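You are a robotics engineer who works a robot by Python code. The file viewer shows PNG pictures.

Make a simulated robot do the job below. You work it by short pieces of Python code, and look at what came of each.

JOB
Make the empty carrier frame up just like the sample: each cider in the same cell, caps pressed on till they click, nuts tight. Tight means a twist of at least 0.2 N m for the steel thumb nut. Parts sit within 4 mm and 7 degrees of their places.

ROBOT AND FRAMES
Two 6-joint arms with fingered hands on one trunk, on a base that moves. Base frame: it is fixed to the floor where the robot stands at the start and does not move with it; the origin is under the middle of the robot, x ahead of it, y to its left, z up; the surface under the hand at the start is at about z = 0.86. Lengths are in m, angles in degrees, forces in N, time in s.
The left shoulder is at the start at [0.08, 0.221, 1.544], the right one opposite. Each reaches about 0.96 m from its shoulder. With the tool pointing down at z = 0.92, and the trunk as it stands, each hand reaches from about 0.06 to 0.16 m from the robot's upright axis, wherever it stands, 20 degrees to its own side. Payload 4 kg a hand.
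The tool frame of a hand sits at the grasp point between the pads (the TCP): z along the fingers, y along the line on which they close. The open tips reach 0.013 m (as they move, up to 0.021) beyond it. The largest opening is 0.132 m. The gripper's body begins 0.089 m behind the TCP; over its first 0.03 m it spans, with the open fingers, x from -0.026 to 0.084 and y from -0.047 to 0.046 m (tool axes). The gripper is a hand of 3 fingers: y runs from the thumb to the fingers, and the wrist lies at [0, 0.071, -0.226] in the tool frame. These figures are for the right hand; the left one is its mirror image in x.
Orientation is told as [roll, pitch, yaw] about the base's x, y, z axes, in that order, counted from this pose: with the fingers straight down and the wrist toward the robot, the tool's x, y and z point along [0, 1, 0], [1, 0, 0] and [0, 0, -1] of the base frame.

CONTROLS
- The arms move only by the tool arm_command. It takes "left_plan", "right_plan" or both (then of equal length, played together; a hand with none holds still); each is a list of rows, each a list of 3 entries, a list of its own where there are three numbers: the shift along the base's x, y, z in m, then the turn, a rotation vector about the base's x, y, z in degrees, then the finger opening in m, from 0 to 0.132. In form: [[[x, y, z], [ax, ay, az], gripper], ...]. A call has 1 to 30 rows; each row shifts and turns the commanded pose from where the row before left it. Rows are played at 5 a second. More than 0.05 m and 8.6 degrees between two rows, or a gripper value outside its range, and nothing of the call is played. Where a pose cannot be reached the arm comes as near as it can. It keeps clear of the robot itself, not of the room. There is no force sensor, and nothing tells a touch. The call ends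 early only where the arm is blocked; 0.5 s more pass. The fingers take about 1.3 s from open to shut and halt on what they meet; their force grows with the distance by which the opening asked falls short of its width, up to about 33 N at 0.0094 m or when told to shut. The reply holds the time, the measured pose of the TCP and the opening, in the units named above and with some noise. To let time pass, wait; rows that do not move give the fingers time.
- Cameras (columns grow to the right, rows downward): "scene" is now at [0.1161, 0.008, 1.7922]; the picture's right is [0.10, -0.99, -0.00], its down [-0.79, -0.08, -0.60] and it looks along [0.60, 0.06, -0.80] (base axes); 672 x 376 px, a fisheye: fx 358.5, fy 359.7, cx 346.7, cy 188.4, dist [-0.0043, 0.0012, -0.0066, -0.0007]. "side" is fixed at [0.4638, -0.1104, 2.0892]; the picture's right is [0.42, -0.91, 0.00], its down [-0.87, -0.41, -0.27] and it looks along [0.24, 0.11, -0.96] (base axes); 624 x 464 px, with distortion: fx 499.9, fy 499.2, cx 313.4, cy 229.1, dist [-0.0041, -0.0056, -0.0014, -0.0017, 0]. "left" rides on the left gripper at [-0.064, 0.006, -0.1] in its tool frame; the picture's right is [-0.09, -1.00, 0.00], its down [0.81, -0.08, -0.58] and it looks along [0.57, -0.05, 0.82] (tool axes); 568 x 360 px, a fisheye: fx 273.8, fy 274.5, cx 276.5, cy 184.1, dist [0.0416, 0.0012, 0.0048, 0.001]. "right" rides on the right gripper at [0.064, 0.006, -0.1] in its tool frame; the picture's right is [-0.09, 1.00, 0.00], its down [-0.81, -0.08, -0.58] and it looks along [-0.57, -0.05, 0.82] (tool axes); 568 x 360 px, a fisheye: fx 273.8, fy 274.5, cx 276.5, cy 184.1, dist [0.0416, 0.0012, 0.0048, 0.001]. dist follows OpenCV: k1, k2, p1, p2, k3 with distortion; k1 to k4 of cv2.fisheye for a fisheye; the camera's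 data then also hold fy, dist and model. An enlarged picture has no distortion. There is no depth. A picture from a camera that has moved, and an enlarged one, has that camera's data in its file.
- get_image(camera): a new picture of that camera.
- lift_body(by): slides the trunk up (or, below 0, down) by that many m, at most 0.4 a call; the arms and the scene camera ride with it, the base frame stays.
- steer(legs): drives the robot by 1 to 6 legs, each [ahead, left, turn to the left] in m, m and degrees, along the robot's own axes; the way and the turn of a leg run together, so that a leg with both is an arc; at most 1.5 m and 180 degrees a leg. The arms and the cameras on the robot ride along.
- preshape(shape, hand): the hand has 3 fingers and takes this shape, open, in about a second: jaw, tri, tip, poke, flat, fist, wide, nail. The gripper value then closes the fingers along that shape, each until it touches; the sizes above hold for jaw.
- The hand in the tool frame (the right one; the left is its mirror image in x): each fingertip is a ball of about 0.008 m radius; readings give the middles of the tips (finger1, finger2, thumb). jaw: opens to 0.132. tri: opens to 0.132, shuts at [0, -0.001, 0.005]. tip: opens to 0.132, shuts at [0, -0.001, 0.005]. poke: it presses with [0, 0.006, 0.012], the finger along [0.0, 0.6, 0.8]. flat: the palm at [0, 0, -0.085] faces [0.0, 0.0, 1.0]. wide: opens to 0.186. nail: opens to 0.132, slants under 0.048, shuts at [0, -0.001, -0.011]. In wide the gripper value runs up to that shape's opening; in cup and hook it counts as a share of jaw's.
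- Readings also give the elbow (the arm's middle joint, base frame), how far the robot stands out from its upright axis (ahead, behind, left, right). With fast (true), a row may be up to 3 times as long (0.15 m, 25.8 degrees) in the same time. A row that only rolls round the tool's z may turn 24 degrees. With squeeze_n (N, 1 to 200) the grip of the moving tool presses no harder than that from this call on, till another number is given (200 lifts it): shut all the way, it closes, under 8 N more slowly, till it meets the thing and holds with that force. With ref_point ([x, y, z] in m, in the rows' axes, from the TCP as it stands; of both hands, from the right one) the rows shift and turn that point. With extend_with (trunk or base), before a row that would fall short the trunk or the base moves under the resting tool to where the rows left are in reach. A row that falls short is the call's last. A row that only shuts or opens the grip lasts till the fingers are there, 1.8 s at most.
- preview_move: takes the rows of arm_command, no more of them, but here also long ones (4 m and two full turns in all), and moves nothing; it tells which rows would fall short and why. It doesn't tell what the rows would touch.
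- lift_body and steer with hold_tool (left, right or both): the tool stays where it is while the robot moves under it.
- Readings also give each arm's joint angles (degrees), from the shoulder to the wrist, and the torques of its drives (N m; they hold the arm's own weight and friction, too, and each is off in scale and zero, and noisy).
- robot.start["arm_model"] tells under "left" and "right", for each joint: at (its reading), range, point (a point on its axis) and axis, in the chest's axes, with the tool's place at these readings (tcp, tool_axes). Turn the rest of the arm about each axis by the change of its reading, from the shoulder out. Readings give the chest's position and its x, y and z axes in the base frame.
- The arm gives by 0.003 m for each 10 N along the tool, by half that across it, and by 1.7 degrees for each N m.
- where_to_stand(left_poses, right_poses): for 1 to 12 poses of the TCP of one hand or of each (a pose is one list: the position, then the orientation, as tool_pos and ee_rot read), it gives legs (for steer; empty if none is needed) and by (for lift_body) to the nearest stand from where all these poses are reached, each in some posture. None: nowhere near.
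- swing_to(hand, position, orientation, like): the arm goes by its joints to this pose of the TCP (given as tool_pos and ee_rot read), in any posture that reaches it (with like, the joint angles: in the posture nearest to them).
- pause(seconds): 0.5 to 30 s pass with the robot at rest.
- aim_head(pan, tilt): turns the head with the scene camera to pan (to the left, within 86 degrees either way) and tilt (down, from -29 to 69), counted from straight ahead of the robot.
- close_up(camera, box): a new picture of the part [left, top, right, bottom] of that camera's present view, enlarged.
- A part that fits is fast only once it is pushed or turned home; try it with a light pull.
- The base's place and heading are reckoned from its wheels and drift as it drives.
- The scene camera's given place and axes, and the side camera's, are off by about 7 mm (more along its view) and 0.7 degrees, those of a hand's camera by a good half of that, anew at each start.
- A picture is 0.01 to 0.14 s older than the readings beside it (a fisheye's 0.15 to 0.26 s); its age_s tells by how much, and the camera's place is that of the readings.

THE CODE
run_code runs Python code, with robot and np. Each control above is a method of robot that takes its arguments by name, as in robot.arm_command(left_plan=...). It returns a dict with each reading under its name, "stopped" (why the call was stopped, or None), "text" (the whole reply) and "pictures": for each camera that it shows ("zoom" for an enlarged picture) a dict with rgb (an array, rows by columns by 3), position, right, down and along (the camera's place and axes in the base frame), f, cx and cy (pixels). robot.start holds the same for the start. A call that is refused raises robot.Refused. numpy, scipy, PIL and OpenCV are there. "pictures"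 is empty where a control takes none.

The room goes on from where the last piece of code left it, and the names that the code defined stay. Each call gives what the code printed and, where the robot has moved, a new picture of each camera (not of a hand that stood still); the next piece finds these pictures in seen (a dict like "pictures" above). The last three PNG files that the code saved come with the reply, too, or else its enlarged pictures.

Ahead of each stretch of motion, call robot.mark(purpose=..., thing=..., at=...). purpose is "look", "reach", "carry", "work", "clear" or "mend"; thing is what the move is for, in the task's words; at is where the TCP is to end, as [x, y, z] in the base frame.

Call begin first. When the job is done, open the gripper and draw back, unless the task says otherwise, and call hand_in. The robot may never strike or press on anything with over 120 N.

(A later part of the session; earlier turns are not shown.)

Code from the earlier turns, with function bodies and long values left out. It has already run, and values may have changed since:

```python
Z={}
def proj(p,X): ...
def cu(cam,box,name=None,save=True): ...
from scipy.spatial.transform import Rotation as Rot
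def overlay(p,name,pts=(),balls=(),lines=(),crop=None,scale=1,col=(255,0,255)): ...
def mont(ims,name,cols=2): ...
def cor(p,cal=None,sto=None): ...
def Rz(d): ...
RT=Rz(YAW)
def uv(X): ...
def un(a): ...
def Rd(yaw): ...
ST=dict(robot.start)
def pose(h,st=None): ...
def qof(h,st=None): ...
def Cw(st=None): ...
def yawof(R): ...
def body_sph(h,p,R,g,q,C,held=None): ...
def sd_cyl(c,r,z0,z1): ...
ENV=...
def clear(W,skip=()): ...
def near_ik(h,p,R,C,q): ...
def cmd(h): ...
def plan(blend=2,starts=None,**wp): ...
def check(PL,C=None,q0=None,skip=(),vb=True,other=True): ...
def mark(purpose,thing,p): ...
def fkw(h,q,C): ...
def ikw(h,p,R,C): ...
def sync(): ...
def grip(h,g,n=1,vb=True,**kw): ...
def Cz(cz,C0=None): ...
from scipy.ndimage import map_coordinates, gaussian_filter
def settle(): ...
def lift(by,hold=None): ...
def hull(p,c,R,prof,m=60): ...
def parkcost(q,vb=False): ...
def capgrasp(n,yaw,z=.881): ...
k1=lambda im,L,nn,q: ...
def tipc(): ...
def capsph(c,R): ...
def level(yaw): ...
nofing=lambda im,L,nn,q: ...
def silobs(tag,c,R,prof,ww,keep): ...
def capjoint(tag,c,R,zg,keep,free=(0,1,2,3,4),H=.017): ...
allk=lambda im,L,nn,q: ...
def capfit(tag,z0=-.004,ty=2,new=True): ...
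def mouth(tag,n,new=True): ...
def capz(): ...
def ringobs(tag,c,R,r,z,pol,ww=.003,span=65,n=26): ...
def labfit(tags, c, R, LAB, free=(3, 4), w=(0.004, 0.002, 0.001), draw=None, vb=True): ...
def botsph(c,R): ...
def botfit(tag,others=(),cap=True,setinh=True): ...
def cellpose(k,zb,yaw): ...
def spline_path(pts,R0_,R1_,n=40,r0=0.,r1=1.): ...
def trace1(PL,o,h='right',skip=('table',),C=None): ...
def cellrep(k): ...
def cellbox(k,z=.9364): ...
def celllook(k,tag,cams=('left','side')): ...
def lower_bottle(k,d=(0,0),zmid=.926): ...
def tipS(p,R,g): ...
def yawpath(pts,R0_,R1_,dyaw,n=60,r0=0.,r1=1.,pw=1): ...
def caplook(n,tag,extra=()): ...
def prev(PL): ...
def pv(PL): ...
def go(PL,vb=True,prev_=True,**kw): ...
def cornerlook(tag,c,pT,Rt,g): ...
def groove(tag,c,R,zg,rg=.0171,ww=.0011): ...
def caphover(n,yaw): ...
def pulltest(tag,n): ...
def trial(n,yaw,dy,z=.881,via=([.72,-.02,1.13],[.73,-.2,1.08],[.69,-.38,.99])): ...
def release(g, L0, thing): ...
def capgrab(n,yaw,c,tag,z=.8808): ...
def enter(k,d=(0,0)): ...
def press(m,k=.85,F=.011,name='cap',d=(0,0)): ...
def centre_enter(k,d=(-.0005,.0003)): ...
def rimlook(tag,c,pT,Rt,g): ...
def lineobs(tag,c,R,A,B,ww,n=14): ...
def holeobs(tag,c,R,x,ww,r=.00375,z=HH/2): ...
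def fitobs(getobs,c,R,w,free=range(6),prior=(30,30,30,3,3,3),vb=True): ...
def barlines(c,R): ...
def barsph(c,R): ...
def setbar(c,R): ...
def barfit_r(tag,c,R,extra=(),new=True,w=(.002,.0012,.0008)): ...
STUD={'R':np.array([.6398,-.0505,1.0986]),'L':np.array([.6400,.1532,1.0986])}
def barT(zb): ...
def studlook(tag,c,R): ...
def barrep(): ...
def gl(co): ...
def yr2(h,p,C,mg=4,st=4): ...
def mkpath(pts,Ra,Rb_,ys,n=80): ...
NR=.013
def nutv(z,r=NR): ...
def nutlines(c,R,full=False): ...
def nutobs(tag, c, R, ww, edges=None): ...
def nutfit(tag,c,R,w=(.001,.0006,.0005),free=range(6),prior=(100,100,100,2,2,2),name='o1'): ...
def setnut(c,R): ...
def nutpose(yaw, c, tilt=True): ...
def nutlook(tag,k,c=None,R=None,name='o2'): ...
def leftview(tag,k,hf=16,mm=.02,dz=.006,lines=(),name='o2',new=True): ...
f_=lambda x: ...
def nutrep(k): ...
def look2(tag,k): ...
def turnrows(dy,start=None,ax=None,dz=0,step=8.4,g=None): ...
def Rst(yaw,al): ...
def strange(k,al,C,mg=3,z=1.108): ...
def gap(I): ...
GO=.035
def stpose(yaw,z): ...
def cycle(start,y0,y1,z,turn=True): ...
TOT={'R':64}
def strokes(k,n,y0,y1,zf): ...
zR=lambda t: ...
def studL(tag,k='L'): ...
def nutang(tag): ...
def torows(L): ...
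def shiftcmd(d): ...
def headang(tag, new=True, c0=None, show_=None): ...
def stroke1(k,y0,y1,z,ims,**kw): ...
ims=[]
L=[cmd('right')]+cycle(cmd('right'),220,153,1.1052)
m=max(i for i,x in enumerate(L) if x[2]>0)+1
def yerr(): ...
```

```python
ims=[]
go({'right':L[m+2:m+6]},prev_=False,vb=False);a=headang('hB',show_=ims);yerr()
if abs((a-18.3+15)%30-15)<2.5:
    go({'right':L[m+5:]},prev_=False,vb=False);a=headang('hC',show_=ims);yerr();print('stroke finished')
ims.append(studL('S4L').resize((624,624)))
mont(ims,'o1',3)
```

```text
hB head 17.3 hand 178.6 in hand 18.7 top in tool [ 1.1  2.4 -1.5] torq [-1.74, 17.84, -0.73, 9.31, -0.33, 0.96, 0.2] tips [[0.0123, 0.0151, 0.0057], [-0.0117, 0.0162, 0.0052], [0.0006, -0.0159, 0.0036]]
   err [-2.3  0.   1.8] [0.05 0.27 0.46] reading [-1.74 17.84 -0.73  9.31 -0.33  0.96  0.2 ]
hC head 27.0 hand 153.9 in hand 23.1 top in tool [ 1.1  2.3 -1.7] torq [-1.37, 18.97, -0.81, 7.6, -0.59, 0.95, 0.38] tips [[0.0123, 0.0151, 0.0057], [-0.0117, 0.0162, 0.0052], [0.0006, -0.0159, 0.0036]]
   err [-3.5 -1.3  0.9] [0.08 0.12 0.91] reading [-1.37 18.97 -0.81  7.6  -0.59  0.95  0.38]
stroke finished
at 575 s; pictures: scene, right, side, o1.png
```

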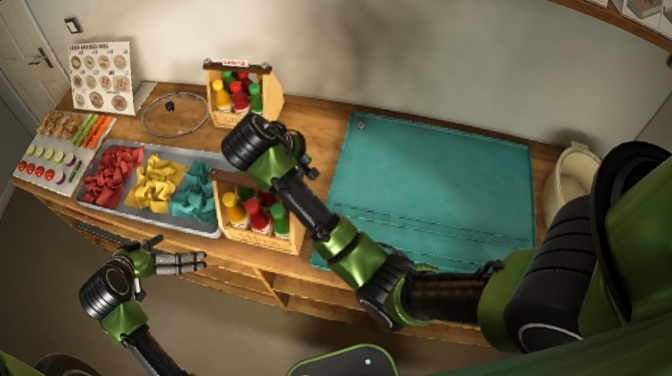

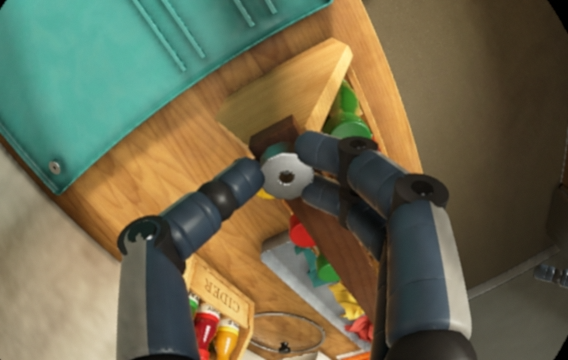

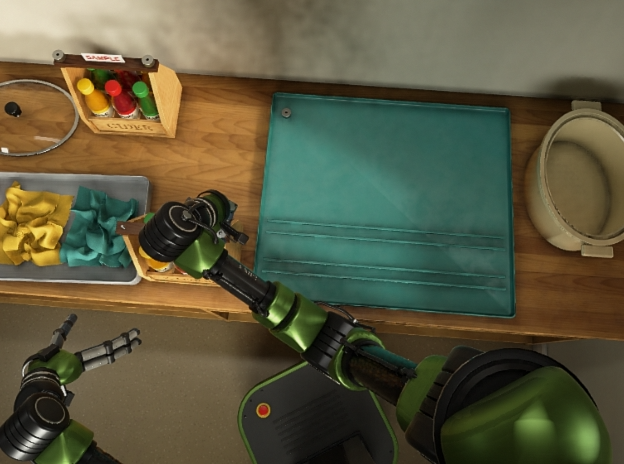

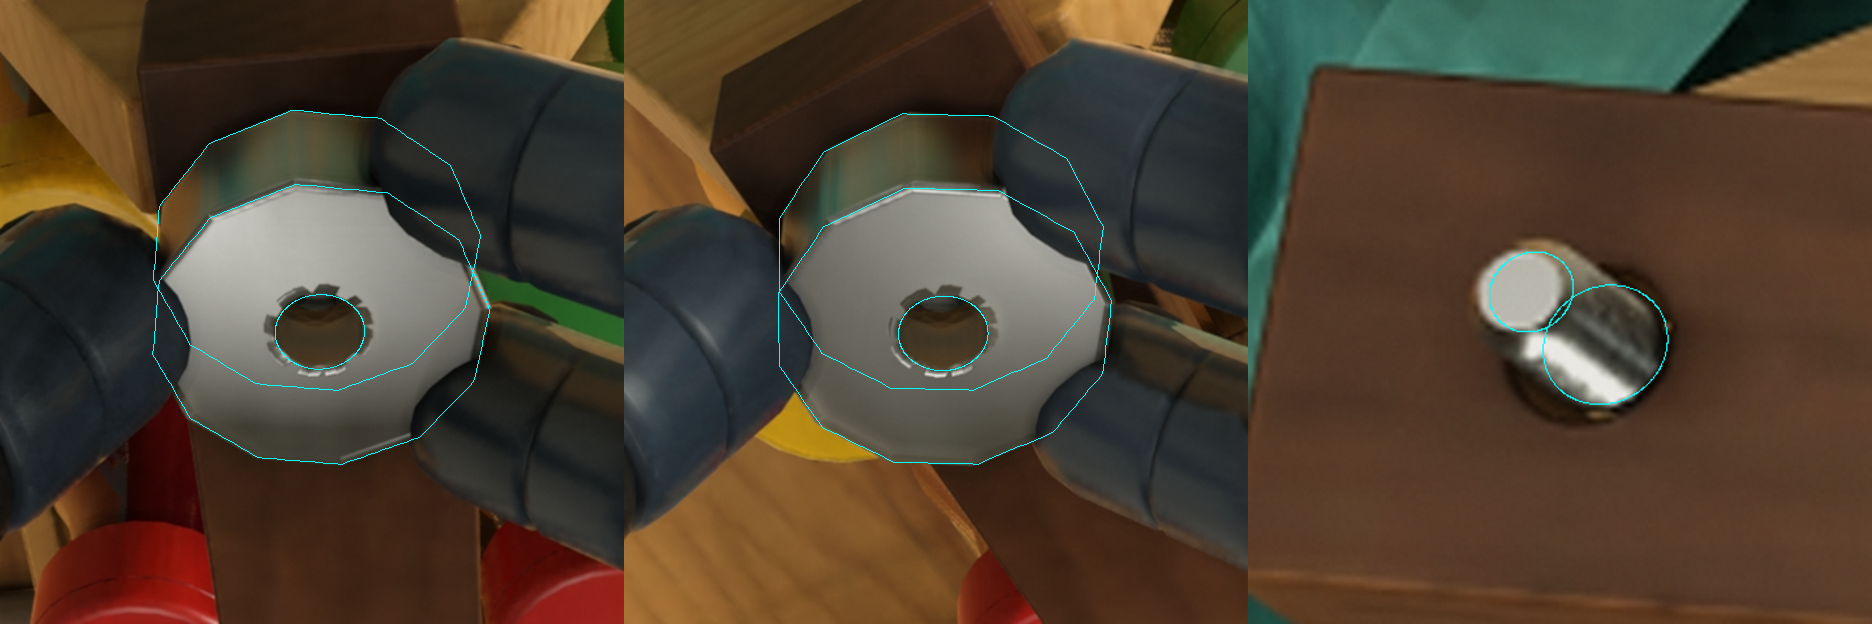

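```python
TOT['R']+=67
def avg(n=5):
    T=[];E=[]
    for i in range(n):
        settle();T.append(ST['right_joint torques']);E.append(np.r_[(pose('right')[0]-cmd('right')[0])*1000,np.degrees(Rot.from_matrix(pose('right')[1]@cmd('right')[1].T).as_rotvec())])
    print(np.round(T,2));print(np.round(E,2));print('mean',np.mean(T,0).round(2),np.mean(E,0).round(2));return np.mean(T,0),np.mean(E,0)
TR,ER=avg(4);ims=[];headang('hD',show_=ims)
ims.append(leftview('leN1o','R',hf=22,mm=.012,dz=-.006,name=None)[0].resize((624,624)));mont(ims,'o1',3)
```

```text
[[-1.2  18.8  -2.21  8.47 -0.54  0.89  0.28]
 [-1.34 18.26 -2.03  8.63 -0.35  0.92  0.35]
 [-1.08 18.48 -0.88  8.59 -0.47  0.89  0.26]
 [-0.69 18.79 -0.87  7.55 -0.45  0.85  0.2 ]]
[[-2.09 -1.53  1.5  -0.03  0.14  0.66]
 [-2.12 -1.59  1.63 -0.01  0.14  0.65]
 [-2.03 -1.61  1.63 -0.    0.14  0.65]
 [-2.03 -1.61  1.63 -0.    0.14  0.65]]
mean [-1.08 18.58 -1.5   8.31 -0.45  0.89  0.27] [-2.07 -1.58  1.6  -0.01  0.14  0.66]
hD head 26.8 hand 153.7 in hand 23.1 top in tool [ 0.8  2.4 -1.4] torq [-0.69, 18.79, -0.87, 7.55, -0.45, 0.85, 0.2] tips [[0.0123, 0.0149, 0.0046], [-0.0117, 0.0162, 0.0052], [0.0006, -0.0159, 0.0036]]
cam [0.317 0.175 1.135] dist 0.394 look [ 0.82  -0.572  0.   ] right [-0.572 -0.82   0.   ]
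at 577 s; pictures: scene, side, o1.png
```

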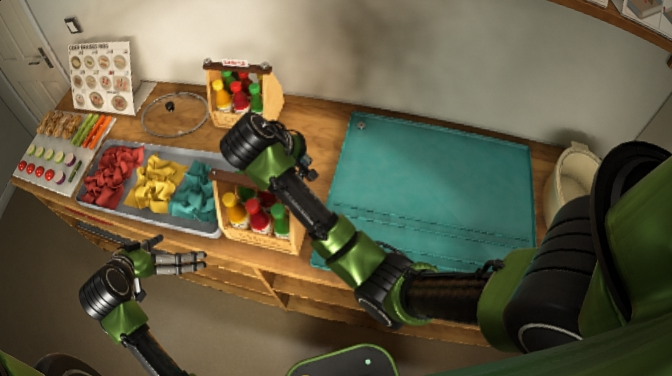

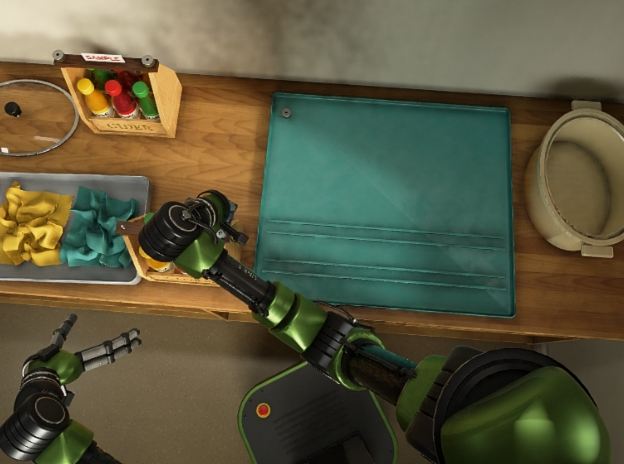

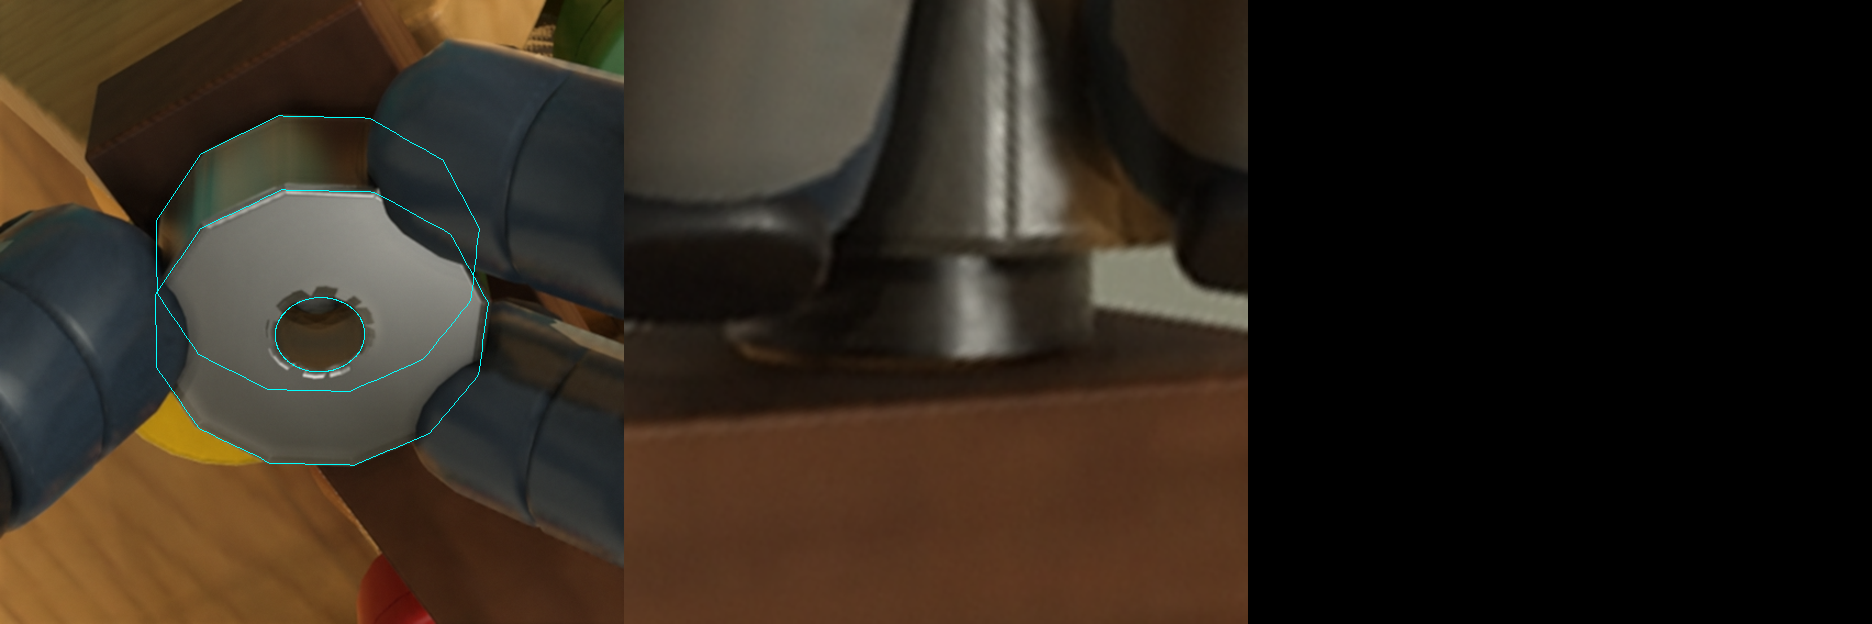

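```python
grip('right',GO,vb=False);T0,E0=avg(3);headang('hE');print((TR-T0).round(2),(ER-E0).round(2))
# wrench at the nut from the change of the joint torques
def wrench(dT,c):
    J=fkw('right',qof('right'),Cw())[2];A=np.array([np.r_[np.cross(a,c-p),a] for a,p in J]);t=np.delete(dT,2);sg=np.array([.4,.4,.4,.06,.05,.05])
    pr=np.array([5,5,5,.05,.05,1.]);M=np.vstack([A/sg[:,None],np.diag(1/pr)]);x=np.linalg.lstsq(M,np.r_[t/sg,np.zeros(6)],rcond=None)[0];cov=np.linalg.inv(M.T@M)
    print('force',x[:3].round(1),'moment',x[3:].round(2),'+-',np.sqrt(cov[5,5]).round(2));return x
print([(np.round(a,2),np.round(p,3)) for a,p in fkw('right',qof('right'),Cw())[2]])
wrench(TR-T0,np.r_[STUD['R'][:2],1.1])
```

```text
[[-0.16 13.96 -0.86  6.74 -0.53  0.33 -0.24]
 [ 0.02 14.9  -0.91  6.56 -0.53  0.39 -0.28]
 [-0.2  14.73 -1.41  7.13 -0.51  0.37 -0.12]]
[[-2.27 -1.29  0.48  0.06  0.15  0.36]
 [-2.23 -1.2   0.47  0.05  0.15  0.36]
 [-2.23 -1.2   0.48  0.05  0.15  0.36]]
mean [-0.11 14.53 -1.06  6.81 -0.52  0.36 -0.21] [-2.24 -1.23  0.48  0.05  0.15  0.36]
hE head 26.5 hand 153.4 in hand 23.1 top in tool [ 1.5  2.6 -1.8] torq [-0.2, 14.73, -1.41, 7.13, -0.51, 0.37, -0.12] tips [[0.0117, 0.0246, 0.005], [-0.0128, 0.0253, 0.0054], [-0.0005, -0.0262, 0.0053]]
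[-0.96  4.05 -0.44  1.5   0.07  0.52  0.49] [ 0.18 -0.36  1.12 -0.07 -0.02  0.3 ]
[(array([ 0.,  0., -1.]), array([ 0.349, -0.436,  1.642])), (array([ 0.88, -0.48,  0.  ]), array([ 0.349, -0.436,  1.538])), (array([ 0.88, -0.48,  0.  ]), array([ 0.425, -0.298,  1.196])), (array([0.42, 0.77, 0.49]), array([ 0.48 , -0.198,  1.216])), (array([ 0.48, -0.64,  0.6 ]), array([ 0.577, -0.02 ,  1.329])), (array([ 0.57, -0.29, -0.77]), array([ 0.617, -0.04 ,  1.276]))]
force [-0.1  3.8  4.9] moment [-0.01  0.   -0.23] +- 0.05
at 580 s; pictures: scene, right, side, 1702_zoom.png
```

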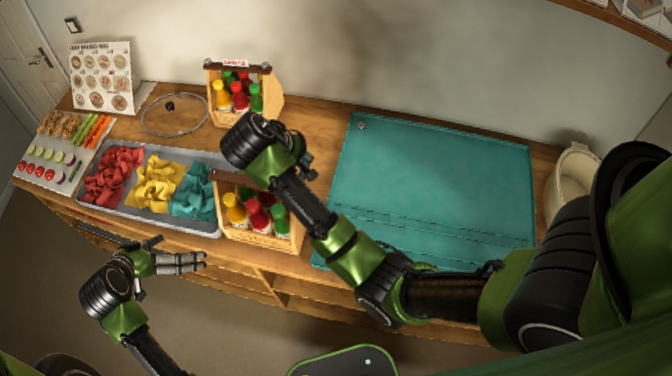

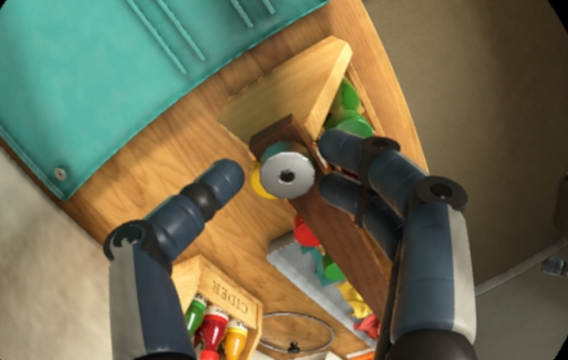

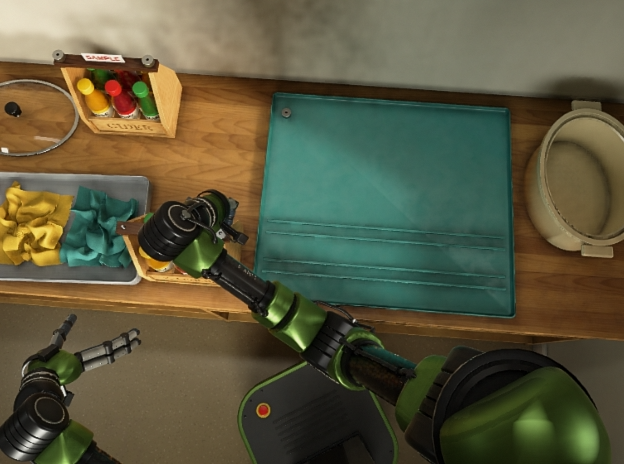

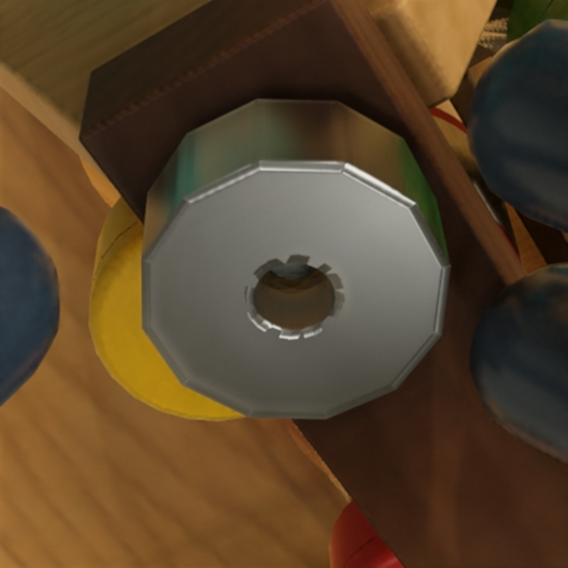

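```python
ims=[]
L=[cmd('right')]+cycle(cmd('right'),220,153,1.1052)[1:];m=max(i for i,x in enumerate(L) if x[2]>0)+1
go({'right':L[:m+1]},prev_=False,vb=False,squeeze_n=28);a0=headang('hA',show_=ims);yerr()
go({'right':L[m:m+4]},prev_=False,vb=False);headang('hB',show_=ims);yerr();ims.append(studL('S4L').resize((624,624)))
mont(ims,'o1',3)
```

```text
hA head 27.1 hand 220.4 in hand 16.7 top in tool [ 0.6  2.  -2. ] torq [-0.9, 14.09, -0.89, 7.82, -0.37, 0.81, -0.11] tips [[0.0121, 0.0133, 0.0054], [-0.0121, 0.0164, 0.0051], [0.0005, -0.0164, 0.0032]]
   err [-1.7 -0.8 -0.1] [-0.23 -0.09  0.42] reading [-0.9  14.09 -0.89  7.82 -0.37  0.81 -0.11]
hB head 13.6 hand 195.8 in hand 27.9 top in tool [-3.3  2.5  2.9] torq [-1.23, 15.48, -0.65, 7.75, -0.33, 0.84, 0.32] tips [[0.0119, 0.0134, 0.0034], [-0.0122, 0.016, 0.0051], [0.0006, -0.0151, 0.0024]]
   err [-1.2 -1.5 -1. ] [0.06 0.43 0.92] reading [-1.23 15.48 -0.65  7.75 -0.33  0.84  0.32]
at 584 s; pictures: scene, right, side, o1.png
```

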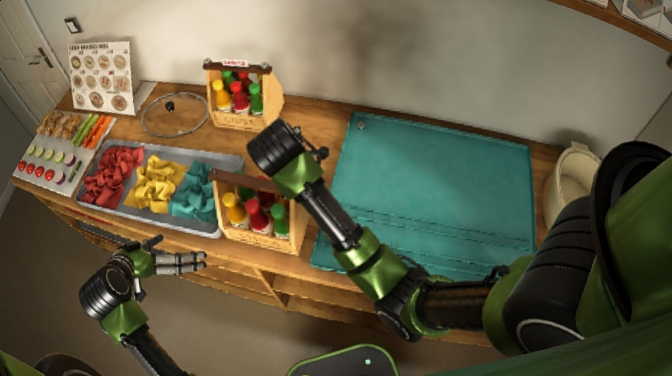

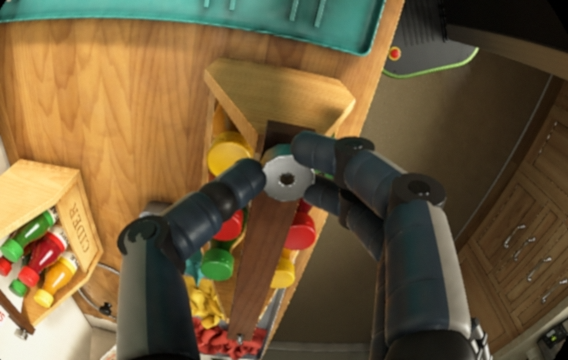

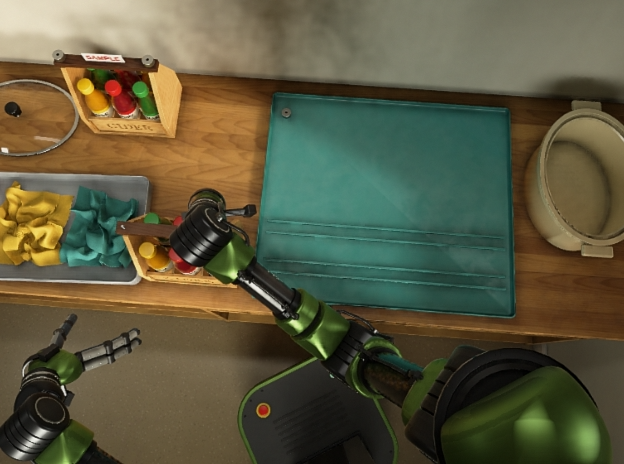

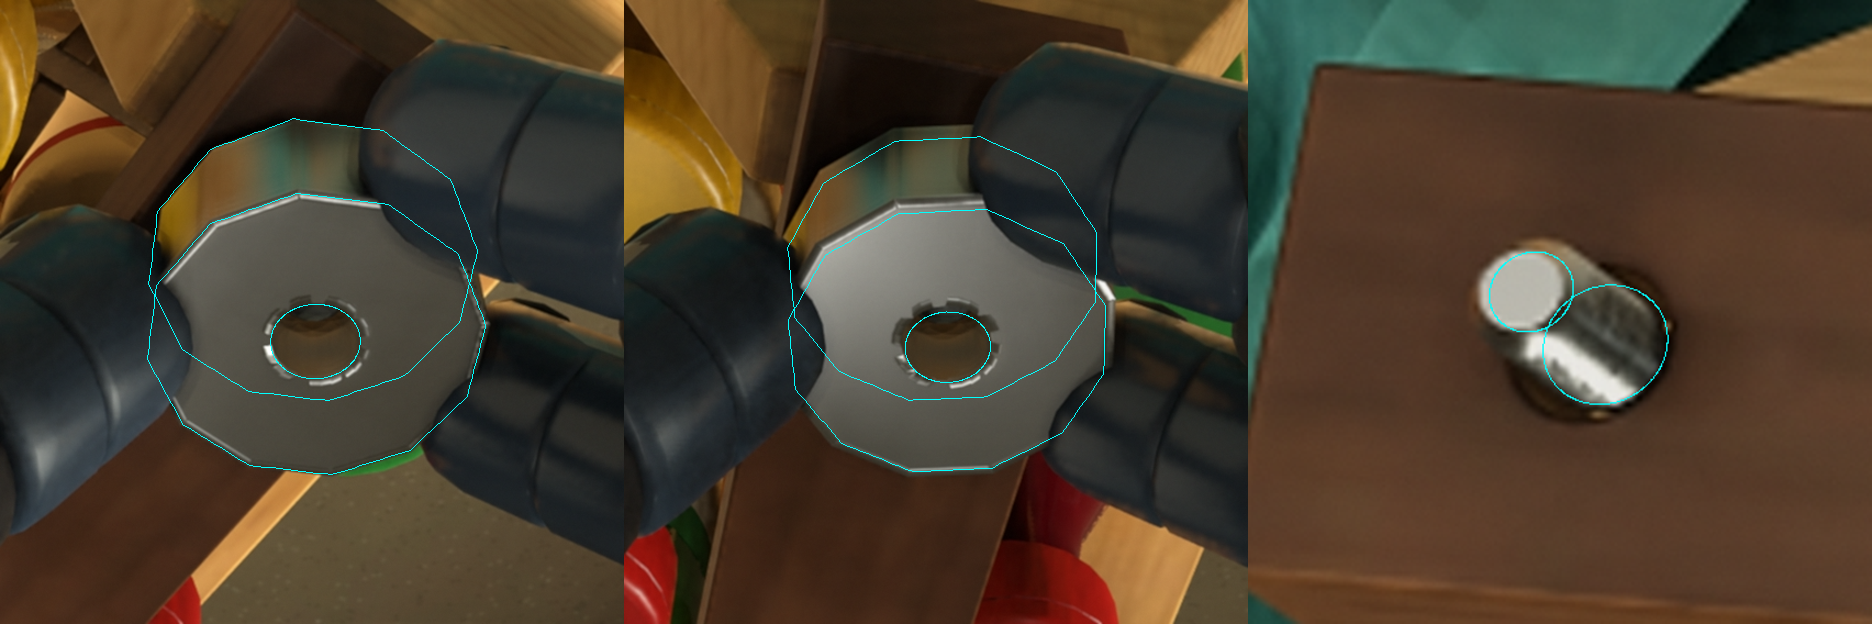

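```python
ims=[]
go({'right':L[m+3:m+6]},prev_=False,vb=False);headang('hB',show_=ims);yerr();TR,ER=avg(4);headang('hC',show_=ims);ims.append(studL('S4L').resize((624,624)))
mont(ims,'o1',3)
```

```text
hB head 29.8 hand 179.0 in hand 0.8 top in tool [ 0.2  2.7 -2.5] torq [-1.0, 15.64, -1.49, 7.59, -0.25, 0.58, 0.54] tips [[0.0119, 0.0134, 0.0034], [-0.0119, 0.0167, 0.0053], [0.0006, -0.0151, 0.0024]]
   err [-2.2 -1.3 -1.4] [0.13 0.35 0.87] reading [-1.   15.64 -1.49  7.59 -0.25  0.58  0.54]
[[-1.82 15.43 -0.78  7.18 -0.28  0.6   0.48]
 [-1.08 15.29 -0.79  7.34 -0.24  0.77  0.46]
 [-1.27 15.37 -0.95  7.4  -0.34  0.71  0.49]
 [-0.02 16.29 -0.83  7.58 -0.37  0.69  0.44]]
[[-2.21 -1.26 -1.38  0.09  0.39  0.78]
 [-2.22 -1.27 -1.39  0.08  0.39  0.78]
 [-2.22 -1.27 -1.39  0.08  0.39  0.79]
 [-2.22 -1.27 -1.39  0.08  0.39  0.79]]
mean [-1.05 15.6  -0.84  7.38 -0.31  0.69  0.47] [-2.22 -1.26 -1.39  0.08  0.39  0.79]
hC head 0.2 hand 178.9 in hand 1.3 top in tool [ 0.1  2.7 -2.4] torq [-0.02, 16.29, -0.83, 7.58, -0.37, 0.69, 0.44] tips [[0.0115, 0.0127, 0.0039], [-0.0119, 0.0167, 0.0053], [0.0002, -0.0169, 0.0022]]
at 587 s; pictures: scene, right, side, o1.png
```

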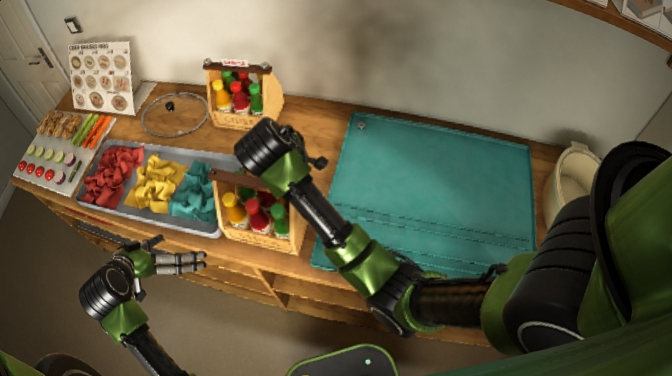

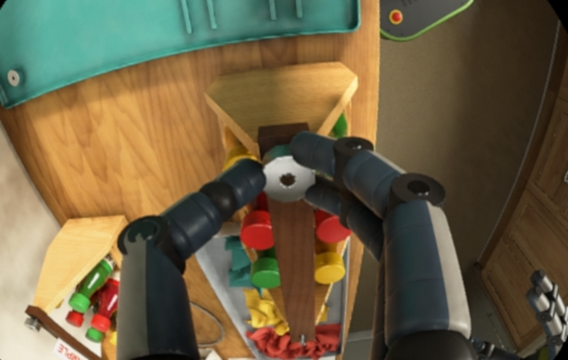

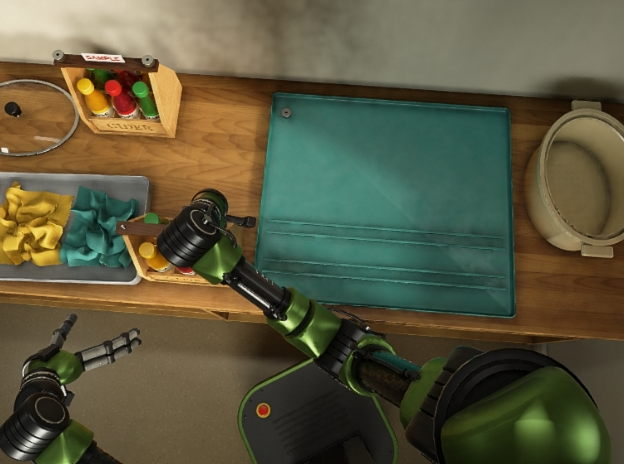

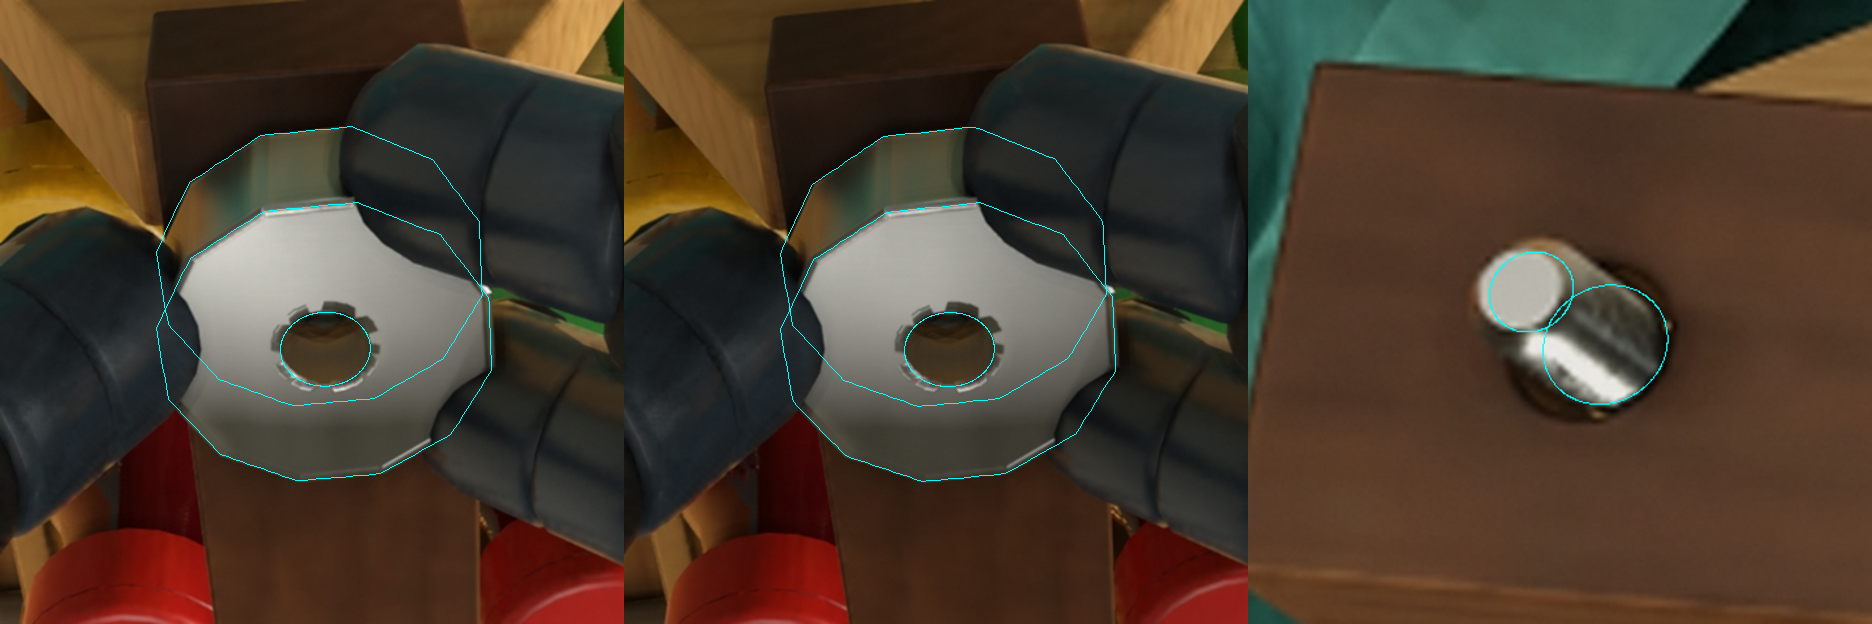

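```python
ims=[]
go({'right':L[m+5:]},prev_=False,vb=False);TOT['R']+=67;headang('hB',show_=ims);yerr();TR,ER=avg(4);headang('hC',show_=ims);ims.append(studL('S4L').resize((624,624)))
print((TR-T0).round(2),(ER-E0).round(2));wrench(TR-T0,np.r_[STUD['R'][:2],1.1])
mont(ims,'o1',3)
```

```text
hB head 0.3 hand 153.7 in hand 26.6 top in tool [-3.1  2.2 -2.9] torq [-0.99, 20.77, -1.28, 8.43, -0.26, 2.16, 1.06] tips [[0.0119, 0.0055, 0.0025], [-0.0118, 0.0175, 0.0048], [-0.0002, -0.0153, 0.0026]]
   err [-3.5 -3.8 -0.2] [-0.12  0.45  0.72] reading [-0.99 20.77 -1.28  8.43 -0.26  2.16  1.06]
[[-1.25 20.62 -0.88  8.15 -0.1   2.19  0.91]
 [-1.63 20.47 -0.63  8.33 -0.15  2.24  1.04]
 [-1.5  20.53 -0.39  8.16 -0.18  2.08  0.88]
 [-1.09 20.63 -1.38  8.24 -0.21  2.07  0.92]]
[[-3.17 -3.62 -0.13 -0.17  0.49  0.66]
 [-3.43 -3.83  0.23 -0.24  0.43  0.66]
 [-3.42 -3.83  0.23 -0.24  0.43  0.66]
 [-3.42 -3.83  0.23 -0.24  0.43  0.66]]
mean [-1.37 20.56 -0.82  8.22 -0.16  2.14  0.94] [-3.36 -3.78  0.14 -0.22  0.45  0.66]
hC head 0.5 hand 153.7 in hand 26.8 top in tool [-3.1  2.2 -2.8] torq [-1.09, 20.63, -1.38, 8.24, -0.21, 2.07, 0.92] tips [[0.0119, 0.0055, 0.0025], [-0.0118, 0.0175, 0.0048], [-0.0002, -0.0153, 0.0026]]
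[-1.25  6.03  0.24  1.41  0.36  1.78  1.15] [-1.12 -2.55 -0.34 -0.28  0.29  0.3 ]
force [3.1 9.4 3. ] moment [-0.    0.   -0.31] +- 0.05
at 590 s; pictures: scene, right, side, o1.png
```

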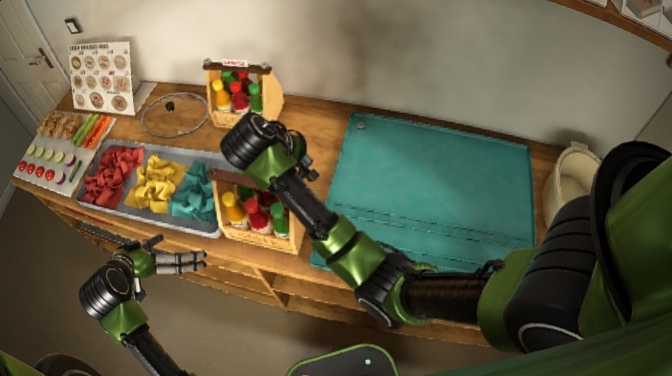

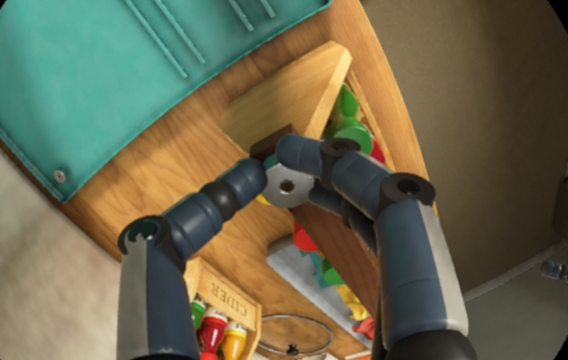

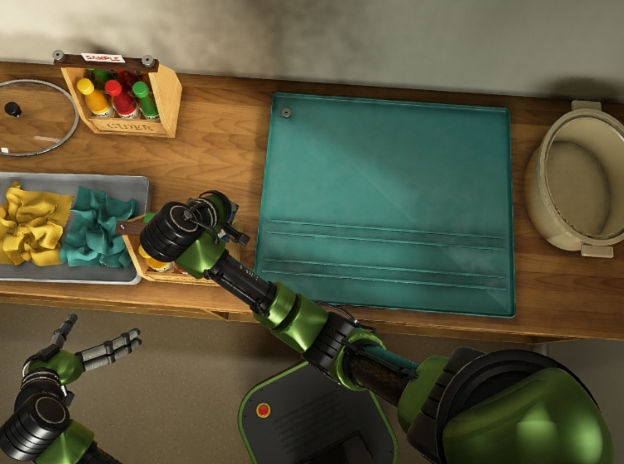

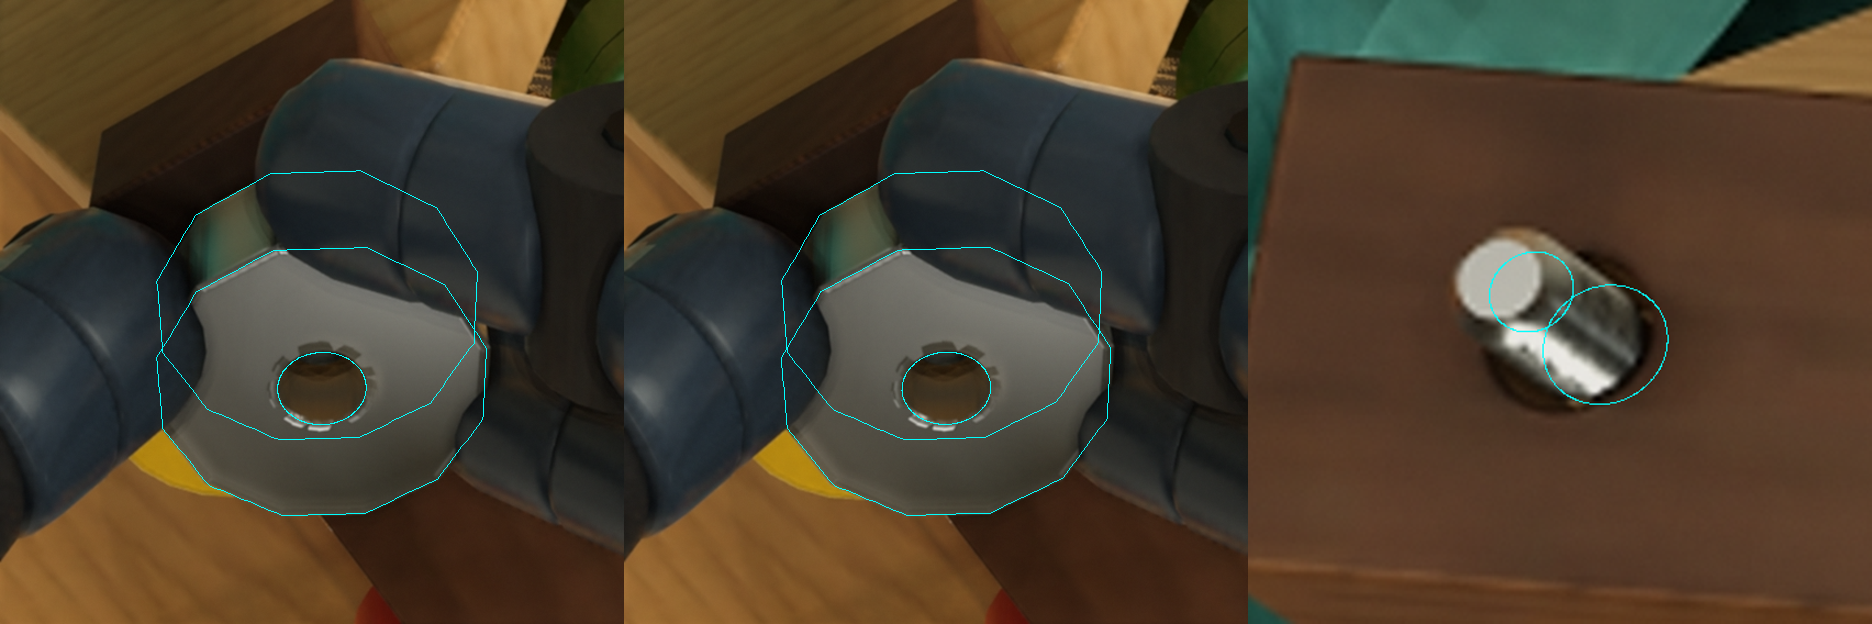

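```python
def wrench_at(dT,q,c):
    J=fkw('right',q,Cw())[2];A=np.array([np.r_[np.cross(a,c-p),a] for a,p in J]);t=np.delete(dT,2);sg=np.array([.4,.6,.4,.08,.08,.06])
    pr=np.array([5,5,5,.05,.05,1.]);M=np.vstack([A/sg[:,None],np.diag(1/pr)]);x=np.linalg.lstsq(M,np.r_[t/sg,np.zeros(6)],rcond=None)[0];cov=np.linalg.inv(M.T@M)
    print('force',x[:3].round(1),'moment',x[3:].round(2),'+-',np.sqrt(cov[5,5]).round(2),'res',(M@x-np.r_[t/sg,np.zeros(6)]).round(1)[:6])
b218=np.array([.1,13,-1.2,7.1,-.29,.72,-.18]);b153=np.array([0,14.8,-1.06,6.7,-.53,.40,-.19])
for y,T in((204,[-1.29,14.92,-1.56,8.66,-.37,.48,-.2]),(178.6,[-1.74,17.84,-.73,9.31,-.33,.96,.2]),(153,[-1.1,18.6,-1.5,8.2,-.47,.9,.29]),(195.8,[-1.23,15.48,-.65,7.75,-.33,.84,.32]),(179,[-1.05,15.6,-.84,7.4,-.3,.67,.48]),(153,TR)):
    q=near_ik('right',*stpose(y,1.105),Cw(),qof('right'));t=(y-153)/65;print(y,end=' ');wrench_at(np.array(T)-(b153+(b218-b153)*t),q,np.r_[STUD['R'][:2],1.1])
```

```text
204 force [-2.1 -1.   5. ] moment [-0.01 -0.02 -0.01] +- 0.07 res [ 2.2  0.1  0.1  0.9 -0.   0. ]
178.6 force [-1.5  2.7  6.7] moment [-0.01 -0.02 -0.18] +- 0.07 res [ 1.6  0.3 -0.   0.6 -0.1 -0. ]
153 force [-0.   3.6  4.4] moment [-0.01 -0.01 -0.22] +- 0.06 res [ 0.7 -0.5  0.5  0.3  0.   0. ]
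195.8 force [-0.8  2.1  2.4] moment [-0.01 -0.02 -0.39] +- 0.07 res [ 1.9 -0.2  0.5  0.8 -0.   0. ]
179 force [-0.9  2.8  1.4] moment [-0.01 -0.01 -0.52] +- 0.07 res [ 1.1  0.   0.3  0.5 -0.  -0. ]
153 force [3.  9.2 2.6] moment [-0.   -0.   -0.27] +- 0.06 res [ 0.4 -0.6  0.6  0.1 -0.  -0. ]
at 590 s; pictures: none, as the robot has not moved
```

```python
ENV['nutR']=sd_cyl(STUD['R'][:2],.013,1.089,1.1045)
N2=np.array([1.0385,-.1358,.8805])
for cz in(1.42,1.39,1.36,1.33,1.30,1.27):
    print(cz,yr2('right',N2,Cz(cz),st=2)[0],[ (y,[q.round(0).tolist() for q in ikw('right',N2,Rd(y),Cz(cz)) if q[4]<0]) for y in(190,200)])
for u in(.99,1.01,1.0385): print(u,[yr2('right',np.array([u,-.1358,z+.24]),Cw(),st=2)[0] for z in(.905,.92)])
print(Cw()[1],ST['trunk travel left (down, up)'])
```

```text
1.42 [] [(190, []), (200, [])]
1.39 [] [(190, []), (200, [])]
1.36 [] [(190, []), (200, [])]
1.33 [(192, 196), (212, 216)] [(190, [[6.0, 62.0, 20.0, -14.0, -44.0, -158.0]]), (200, [[7.0, 61.0, 24.0, -4.0, -45.0, -174.0]])]
1.3 [(174, 194), (214, 234)] [(190, [[6.0, 59.0, 32.0, -12.0, -53.0, -161.0]]), (200, [[7.0, 58.0, 33.0, -3.0, -52.0, -175.0]])]
1.27 [(164, 194), (214, 244)] [(190, [[6.0, 59.0, 38.0, -12.0, -58.0, -162.0]]), (200, [[7.0, 58.0, 39.0, -3.0, -57.0, -175.0]])]
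0.99 [[(126, 194), (216, 284)], [(124, 194), (216, 286)]]
1.01 [[(142, 194), (216, 268)], [(138, 194), (216, 272)]]
1.0385 [[(166, 194), (214, 242)], [(162, 194), (214, 246)]]
[ 0.1691 -0.2897  1.5413] [-0.795, 0.045]
at 590 s; pictures: none, as the robot has not moved
```

```python
pc,Rc,_=cmd('right')
pts=[pc+[0,0,.028],[.68,-.06,1.15],[.83,-.10,1.16],[.995,-.134,1.155]]
path=mkpath(pts,Rd(163),Rd(185),[163,170,180,185])
PL=plan(blend=2,starts={'right':(pc,Rc,.040)},right=[dict(p=pts[0],R=Rd(163),v=.45),dict(path=path,g=.036)])
o=check(PL,skip=('table','wallR'));print(pv({'right':PL['right']}));trace1(PL,o,skip=('table','wallR','handle'))
# clearance while the trunk sinks
q=o['right']['q'];C=Cw()
for dz in(0,-.08,-.16,-.24):
    Cc=Cz(C[1][2]+dz);pr_,Rr_,g_=PL['right'][-1];pl,Rl_,gl_=cmd('left')
    print(dz,clear(body_sph('right',pr_+[0,0,dz],Rr_,g_,q,Cc)),clear(body_sph('left',pl+[0,0,dz],Rl_,gl_,qof('left'),Cc)))
```

```text
right rows 13 margin (4.3, 0.5, 'j4') clear (0.0042, 'handle', 15, 0.0) maxstep 10 q [   3.   49.   57.  -15.  -69. -157.]
arm-arm [ 0.1847  7.     11.      0.    ]
True
0 [ 0.642 -0.051  1.105] yaw 153 g 0.040 7.0 nutR 7 zmin 1.092
1 [ 0.642 -0.051  1.108] yaw 154 g 0.040 7.0 nutR 7 zmin 1.095
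2 [ 0.642 -0.051  1.115] yaw 156 g 0.040 8.1 nutR 7 zmin 1.102
3 [ 0.643 -0.051  1.125] yaw 160 g 0.040 13.5 nutR 7 zmin 1.112
4 [ 0.655 -0.054  1.137] yaw 165 g 0.040 20.2 nutR 7 zmin 1.124
5 [ 0.687 -0.062  1.15 ] yaw 170 g 0.039 34.0 nutR 15 zmin 1.129
6 [ 0.73  -0.073  1.158] yaw 174 g 0.039 62.9 nutR 15 zmin 1.136
7 [ 0.774 -0.085  1.16 ] yaw 177 g 0.038 100.3 nutR 14 zmin 1.145
8 [ 0.817 -0.097  1.16 ] yaw 179 g 0.038 138.7 nutR 13 zmin 1.148
9 [ 0.862 -0.107  1.159] yaw 181 g 0.037 119.5 shelf 28 zmin 1.147
10 [ 0.906 -0.117  1.158] yaw 183 g 0.037 78.9 shelf 28 zmin 1.145
11 [ 0.95  -0.126  1.157] yaw 184 g 0.036 41.9 shelf 28 zmin 1.144
12 [ 0.983 -0.132  1.155] yaw 185 g 0.036 20.6 shelf 28 zmin 1.143
13 [ 0.995 -0.134  1.155] yaw 185 g 0.036 15.4 shelf 28 zmin 1.143
0 (0.01536632520706012, 'shelf', 28) (0.1699935486747178, 'wallL', 23)
-0.08 (0.08292655178758034, 'wall', 19) (0.11464735049925401, 'bin', 23)
-0.16 (0.08292655178758034, 'wall', 19) (0.0882654074825871, 'table', 23)
-0.24 (0.020946145108270364, 'nut2', 23) (0.0674483467501531, 'table', 23)
at 590 s; pictures: scene, side
```

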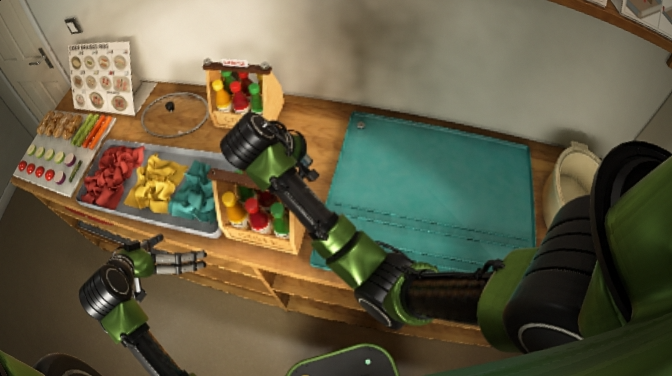

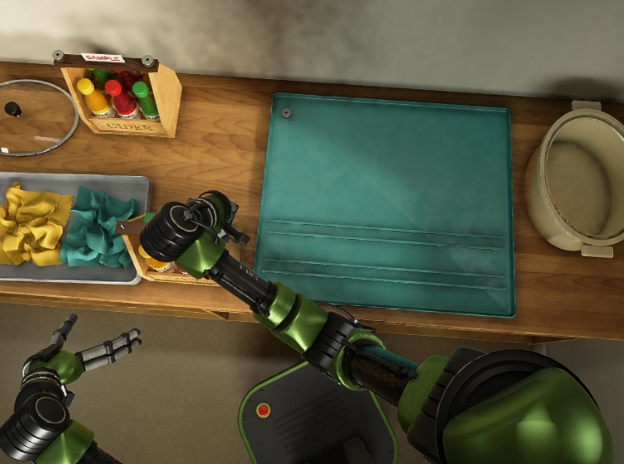

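```python
pts=[pc+[0,0,.028],[.68,-.06,1.15],[.82,-.098,1.158],[.965,-.130,1.155]]
path=mkpath(pts,Rd(163),Rd(185),[163,170,180,185])
PL=plan(blend=2,starts={'right':(pc,Rc,.040)},right=[dict(p=pts[0],R=Rd(163),v=.45),dict(path=path,g=.036)])
o=check(PL,skip=('table','wallR','handle','nutR'));q=o['right']['q']
Cc=Cz(C[1][2]-.24);W=body_sph('right',PL['right'][-1][0]-[0,0,.24],Rd(185),.036,q,Cc);print(clear(W[34:]),clear(W))
L=PL['right'];release(.040,L[:5],'steel thumb nut');mark('reach','steel thumb nut',N2);go({'right':L[4:]})
lift(-.24);sync();C=Cw()
```

```text
right rows 13 margin (4.2, 0.5, 'j4') clear (0.0322, 'shelf', 28, 13.0) maxstep 9 q [   2.   44.   66.  -16.  -74. -156.]
arm-arm [ 0.1847  7.     11.      0.    ]
(0.11788785124710917, 'table', 0) (0.03735145223794839, 'nut2', 23)
right p [ 0.9634 -0.1314  1.1563] yaw -174.8 z [-0.002  0.004 -1.   ] err mm [-1.5 -1.5  1.3] deg [0.2 0.1 0.2] g 0.0362 q [   1.8   43.5   67.6  -15.3  -74.1 -157. ]
chest moved [ 0.0004 -0.0006 -0.2394] [-0.555, 0.285]
left p [0.4279 0.1533 0.8672] yaw -100.8 z [ 0.642 -0.294 -0.708] err mm [-1.4  1.6  2.6] deg [-0. -0. -0.] g 0.1319 q [  24.6  -16.7  131.9   17.2  -72.  -134.1]
right p [ 0.9636 -0.1297  0.9164] yaw -174.7 z [-0.005  0.005 -1.   ] err mm [-1.4  0.2  1.4] deg [0.3 0.3 0.3] g 0.0362 q [   1.7   43.6   67.4  -15.4  -74.  -156.9]
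at 600 s; pictures: scene, right, left, side
```

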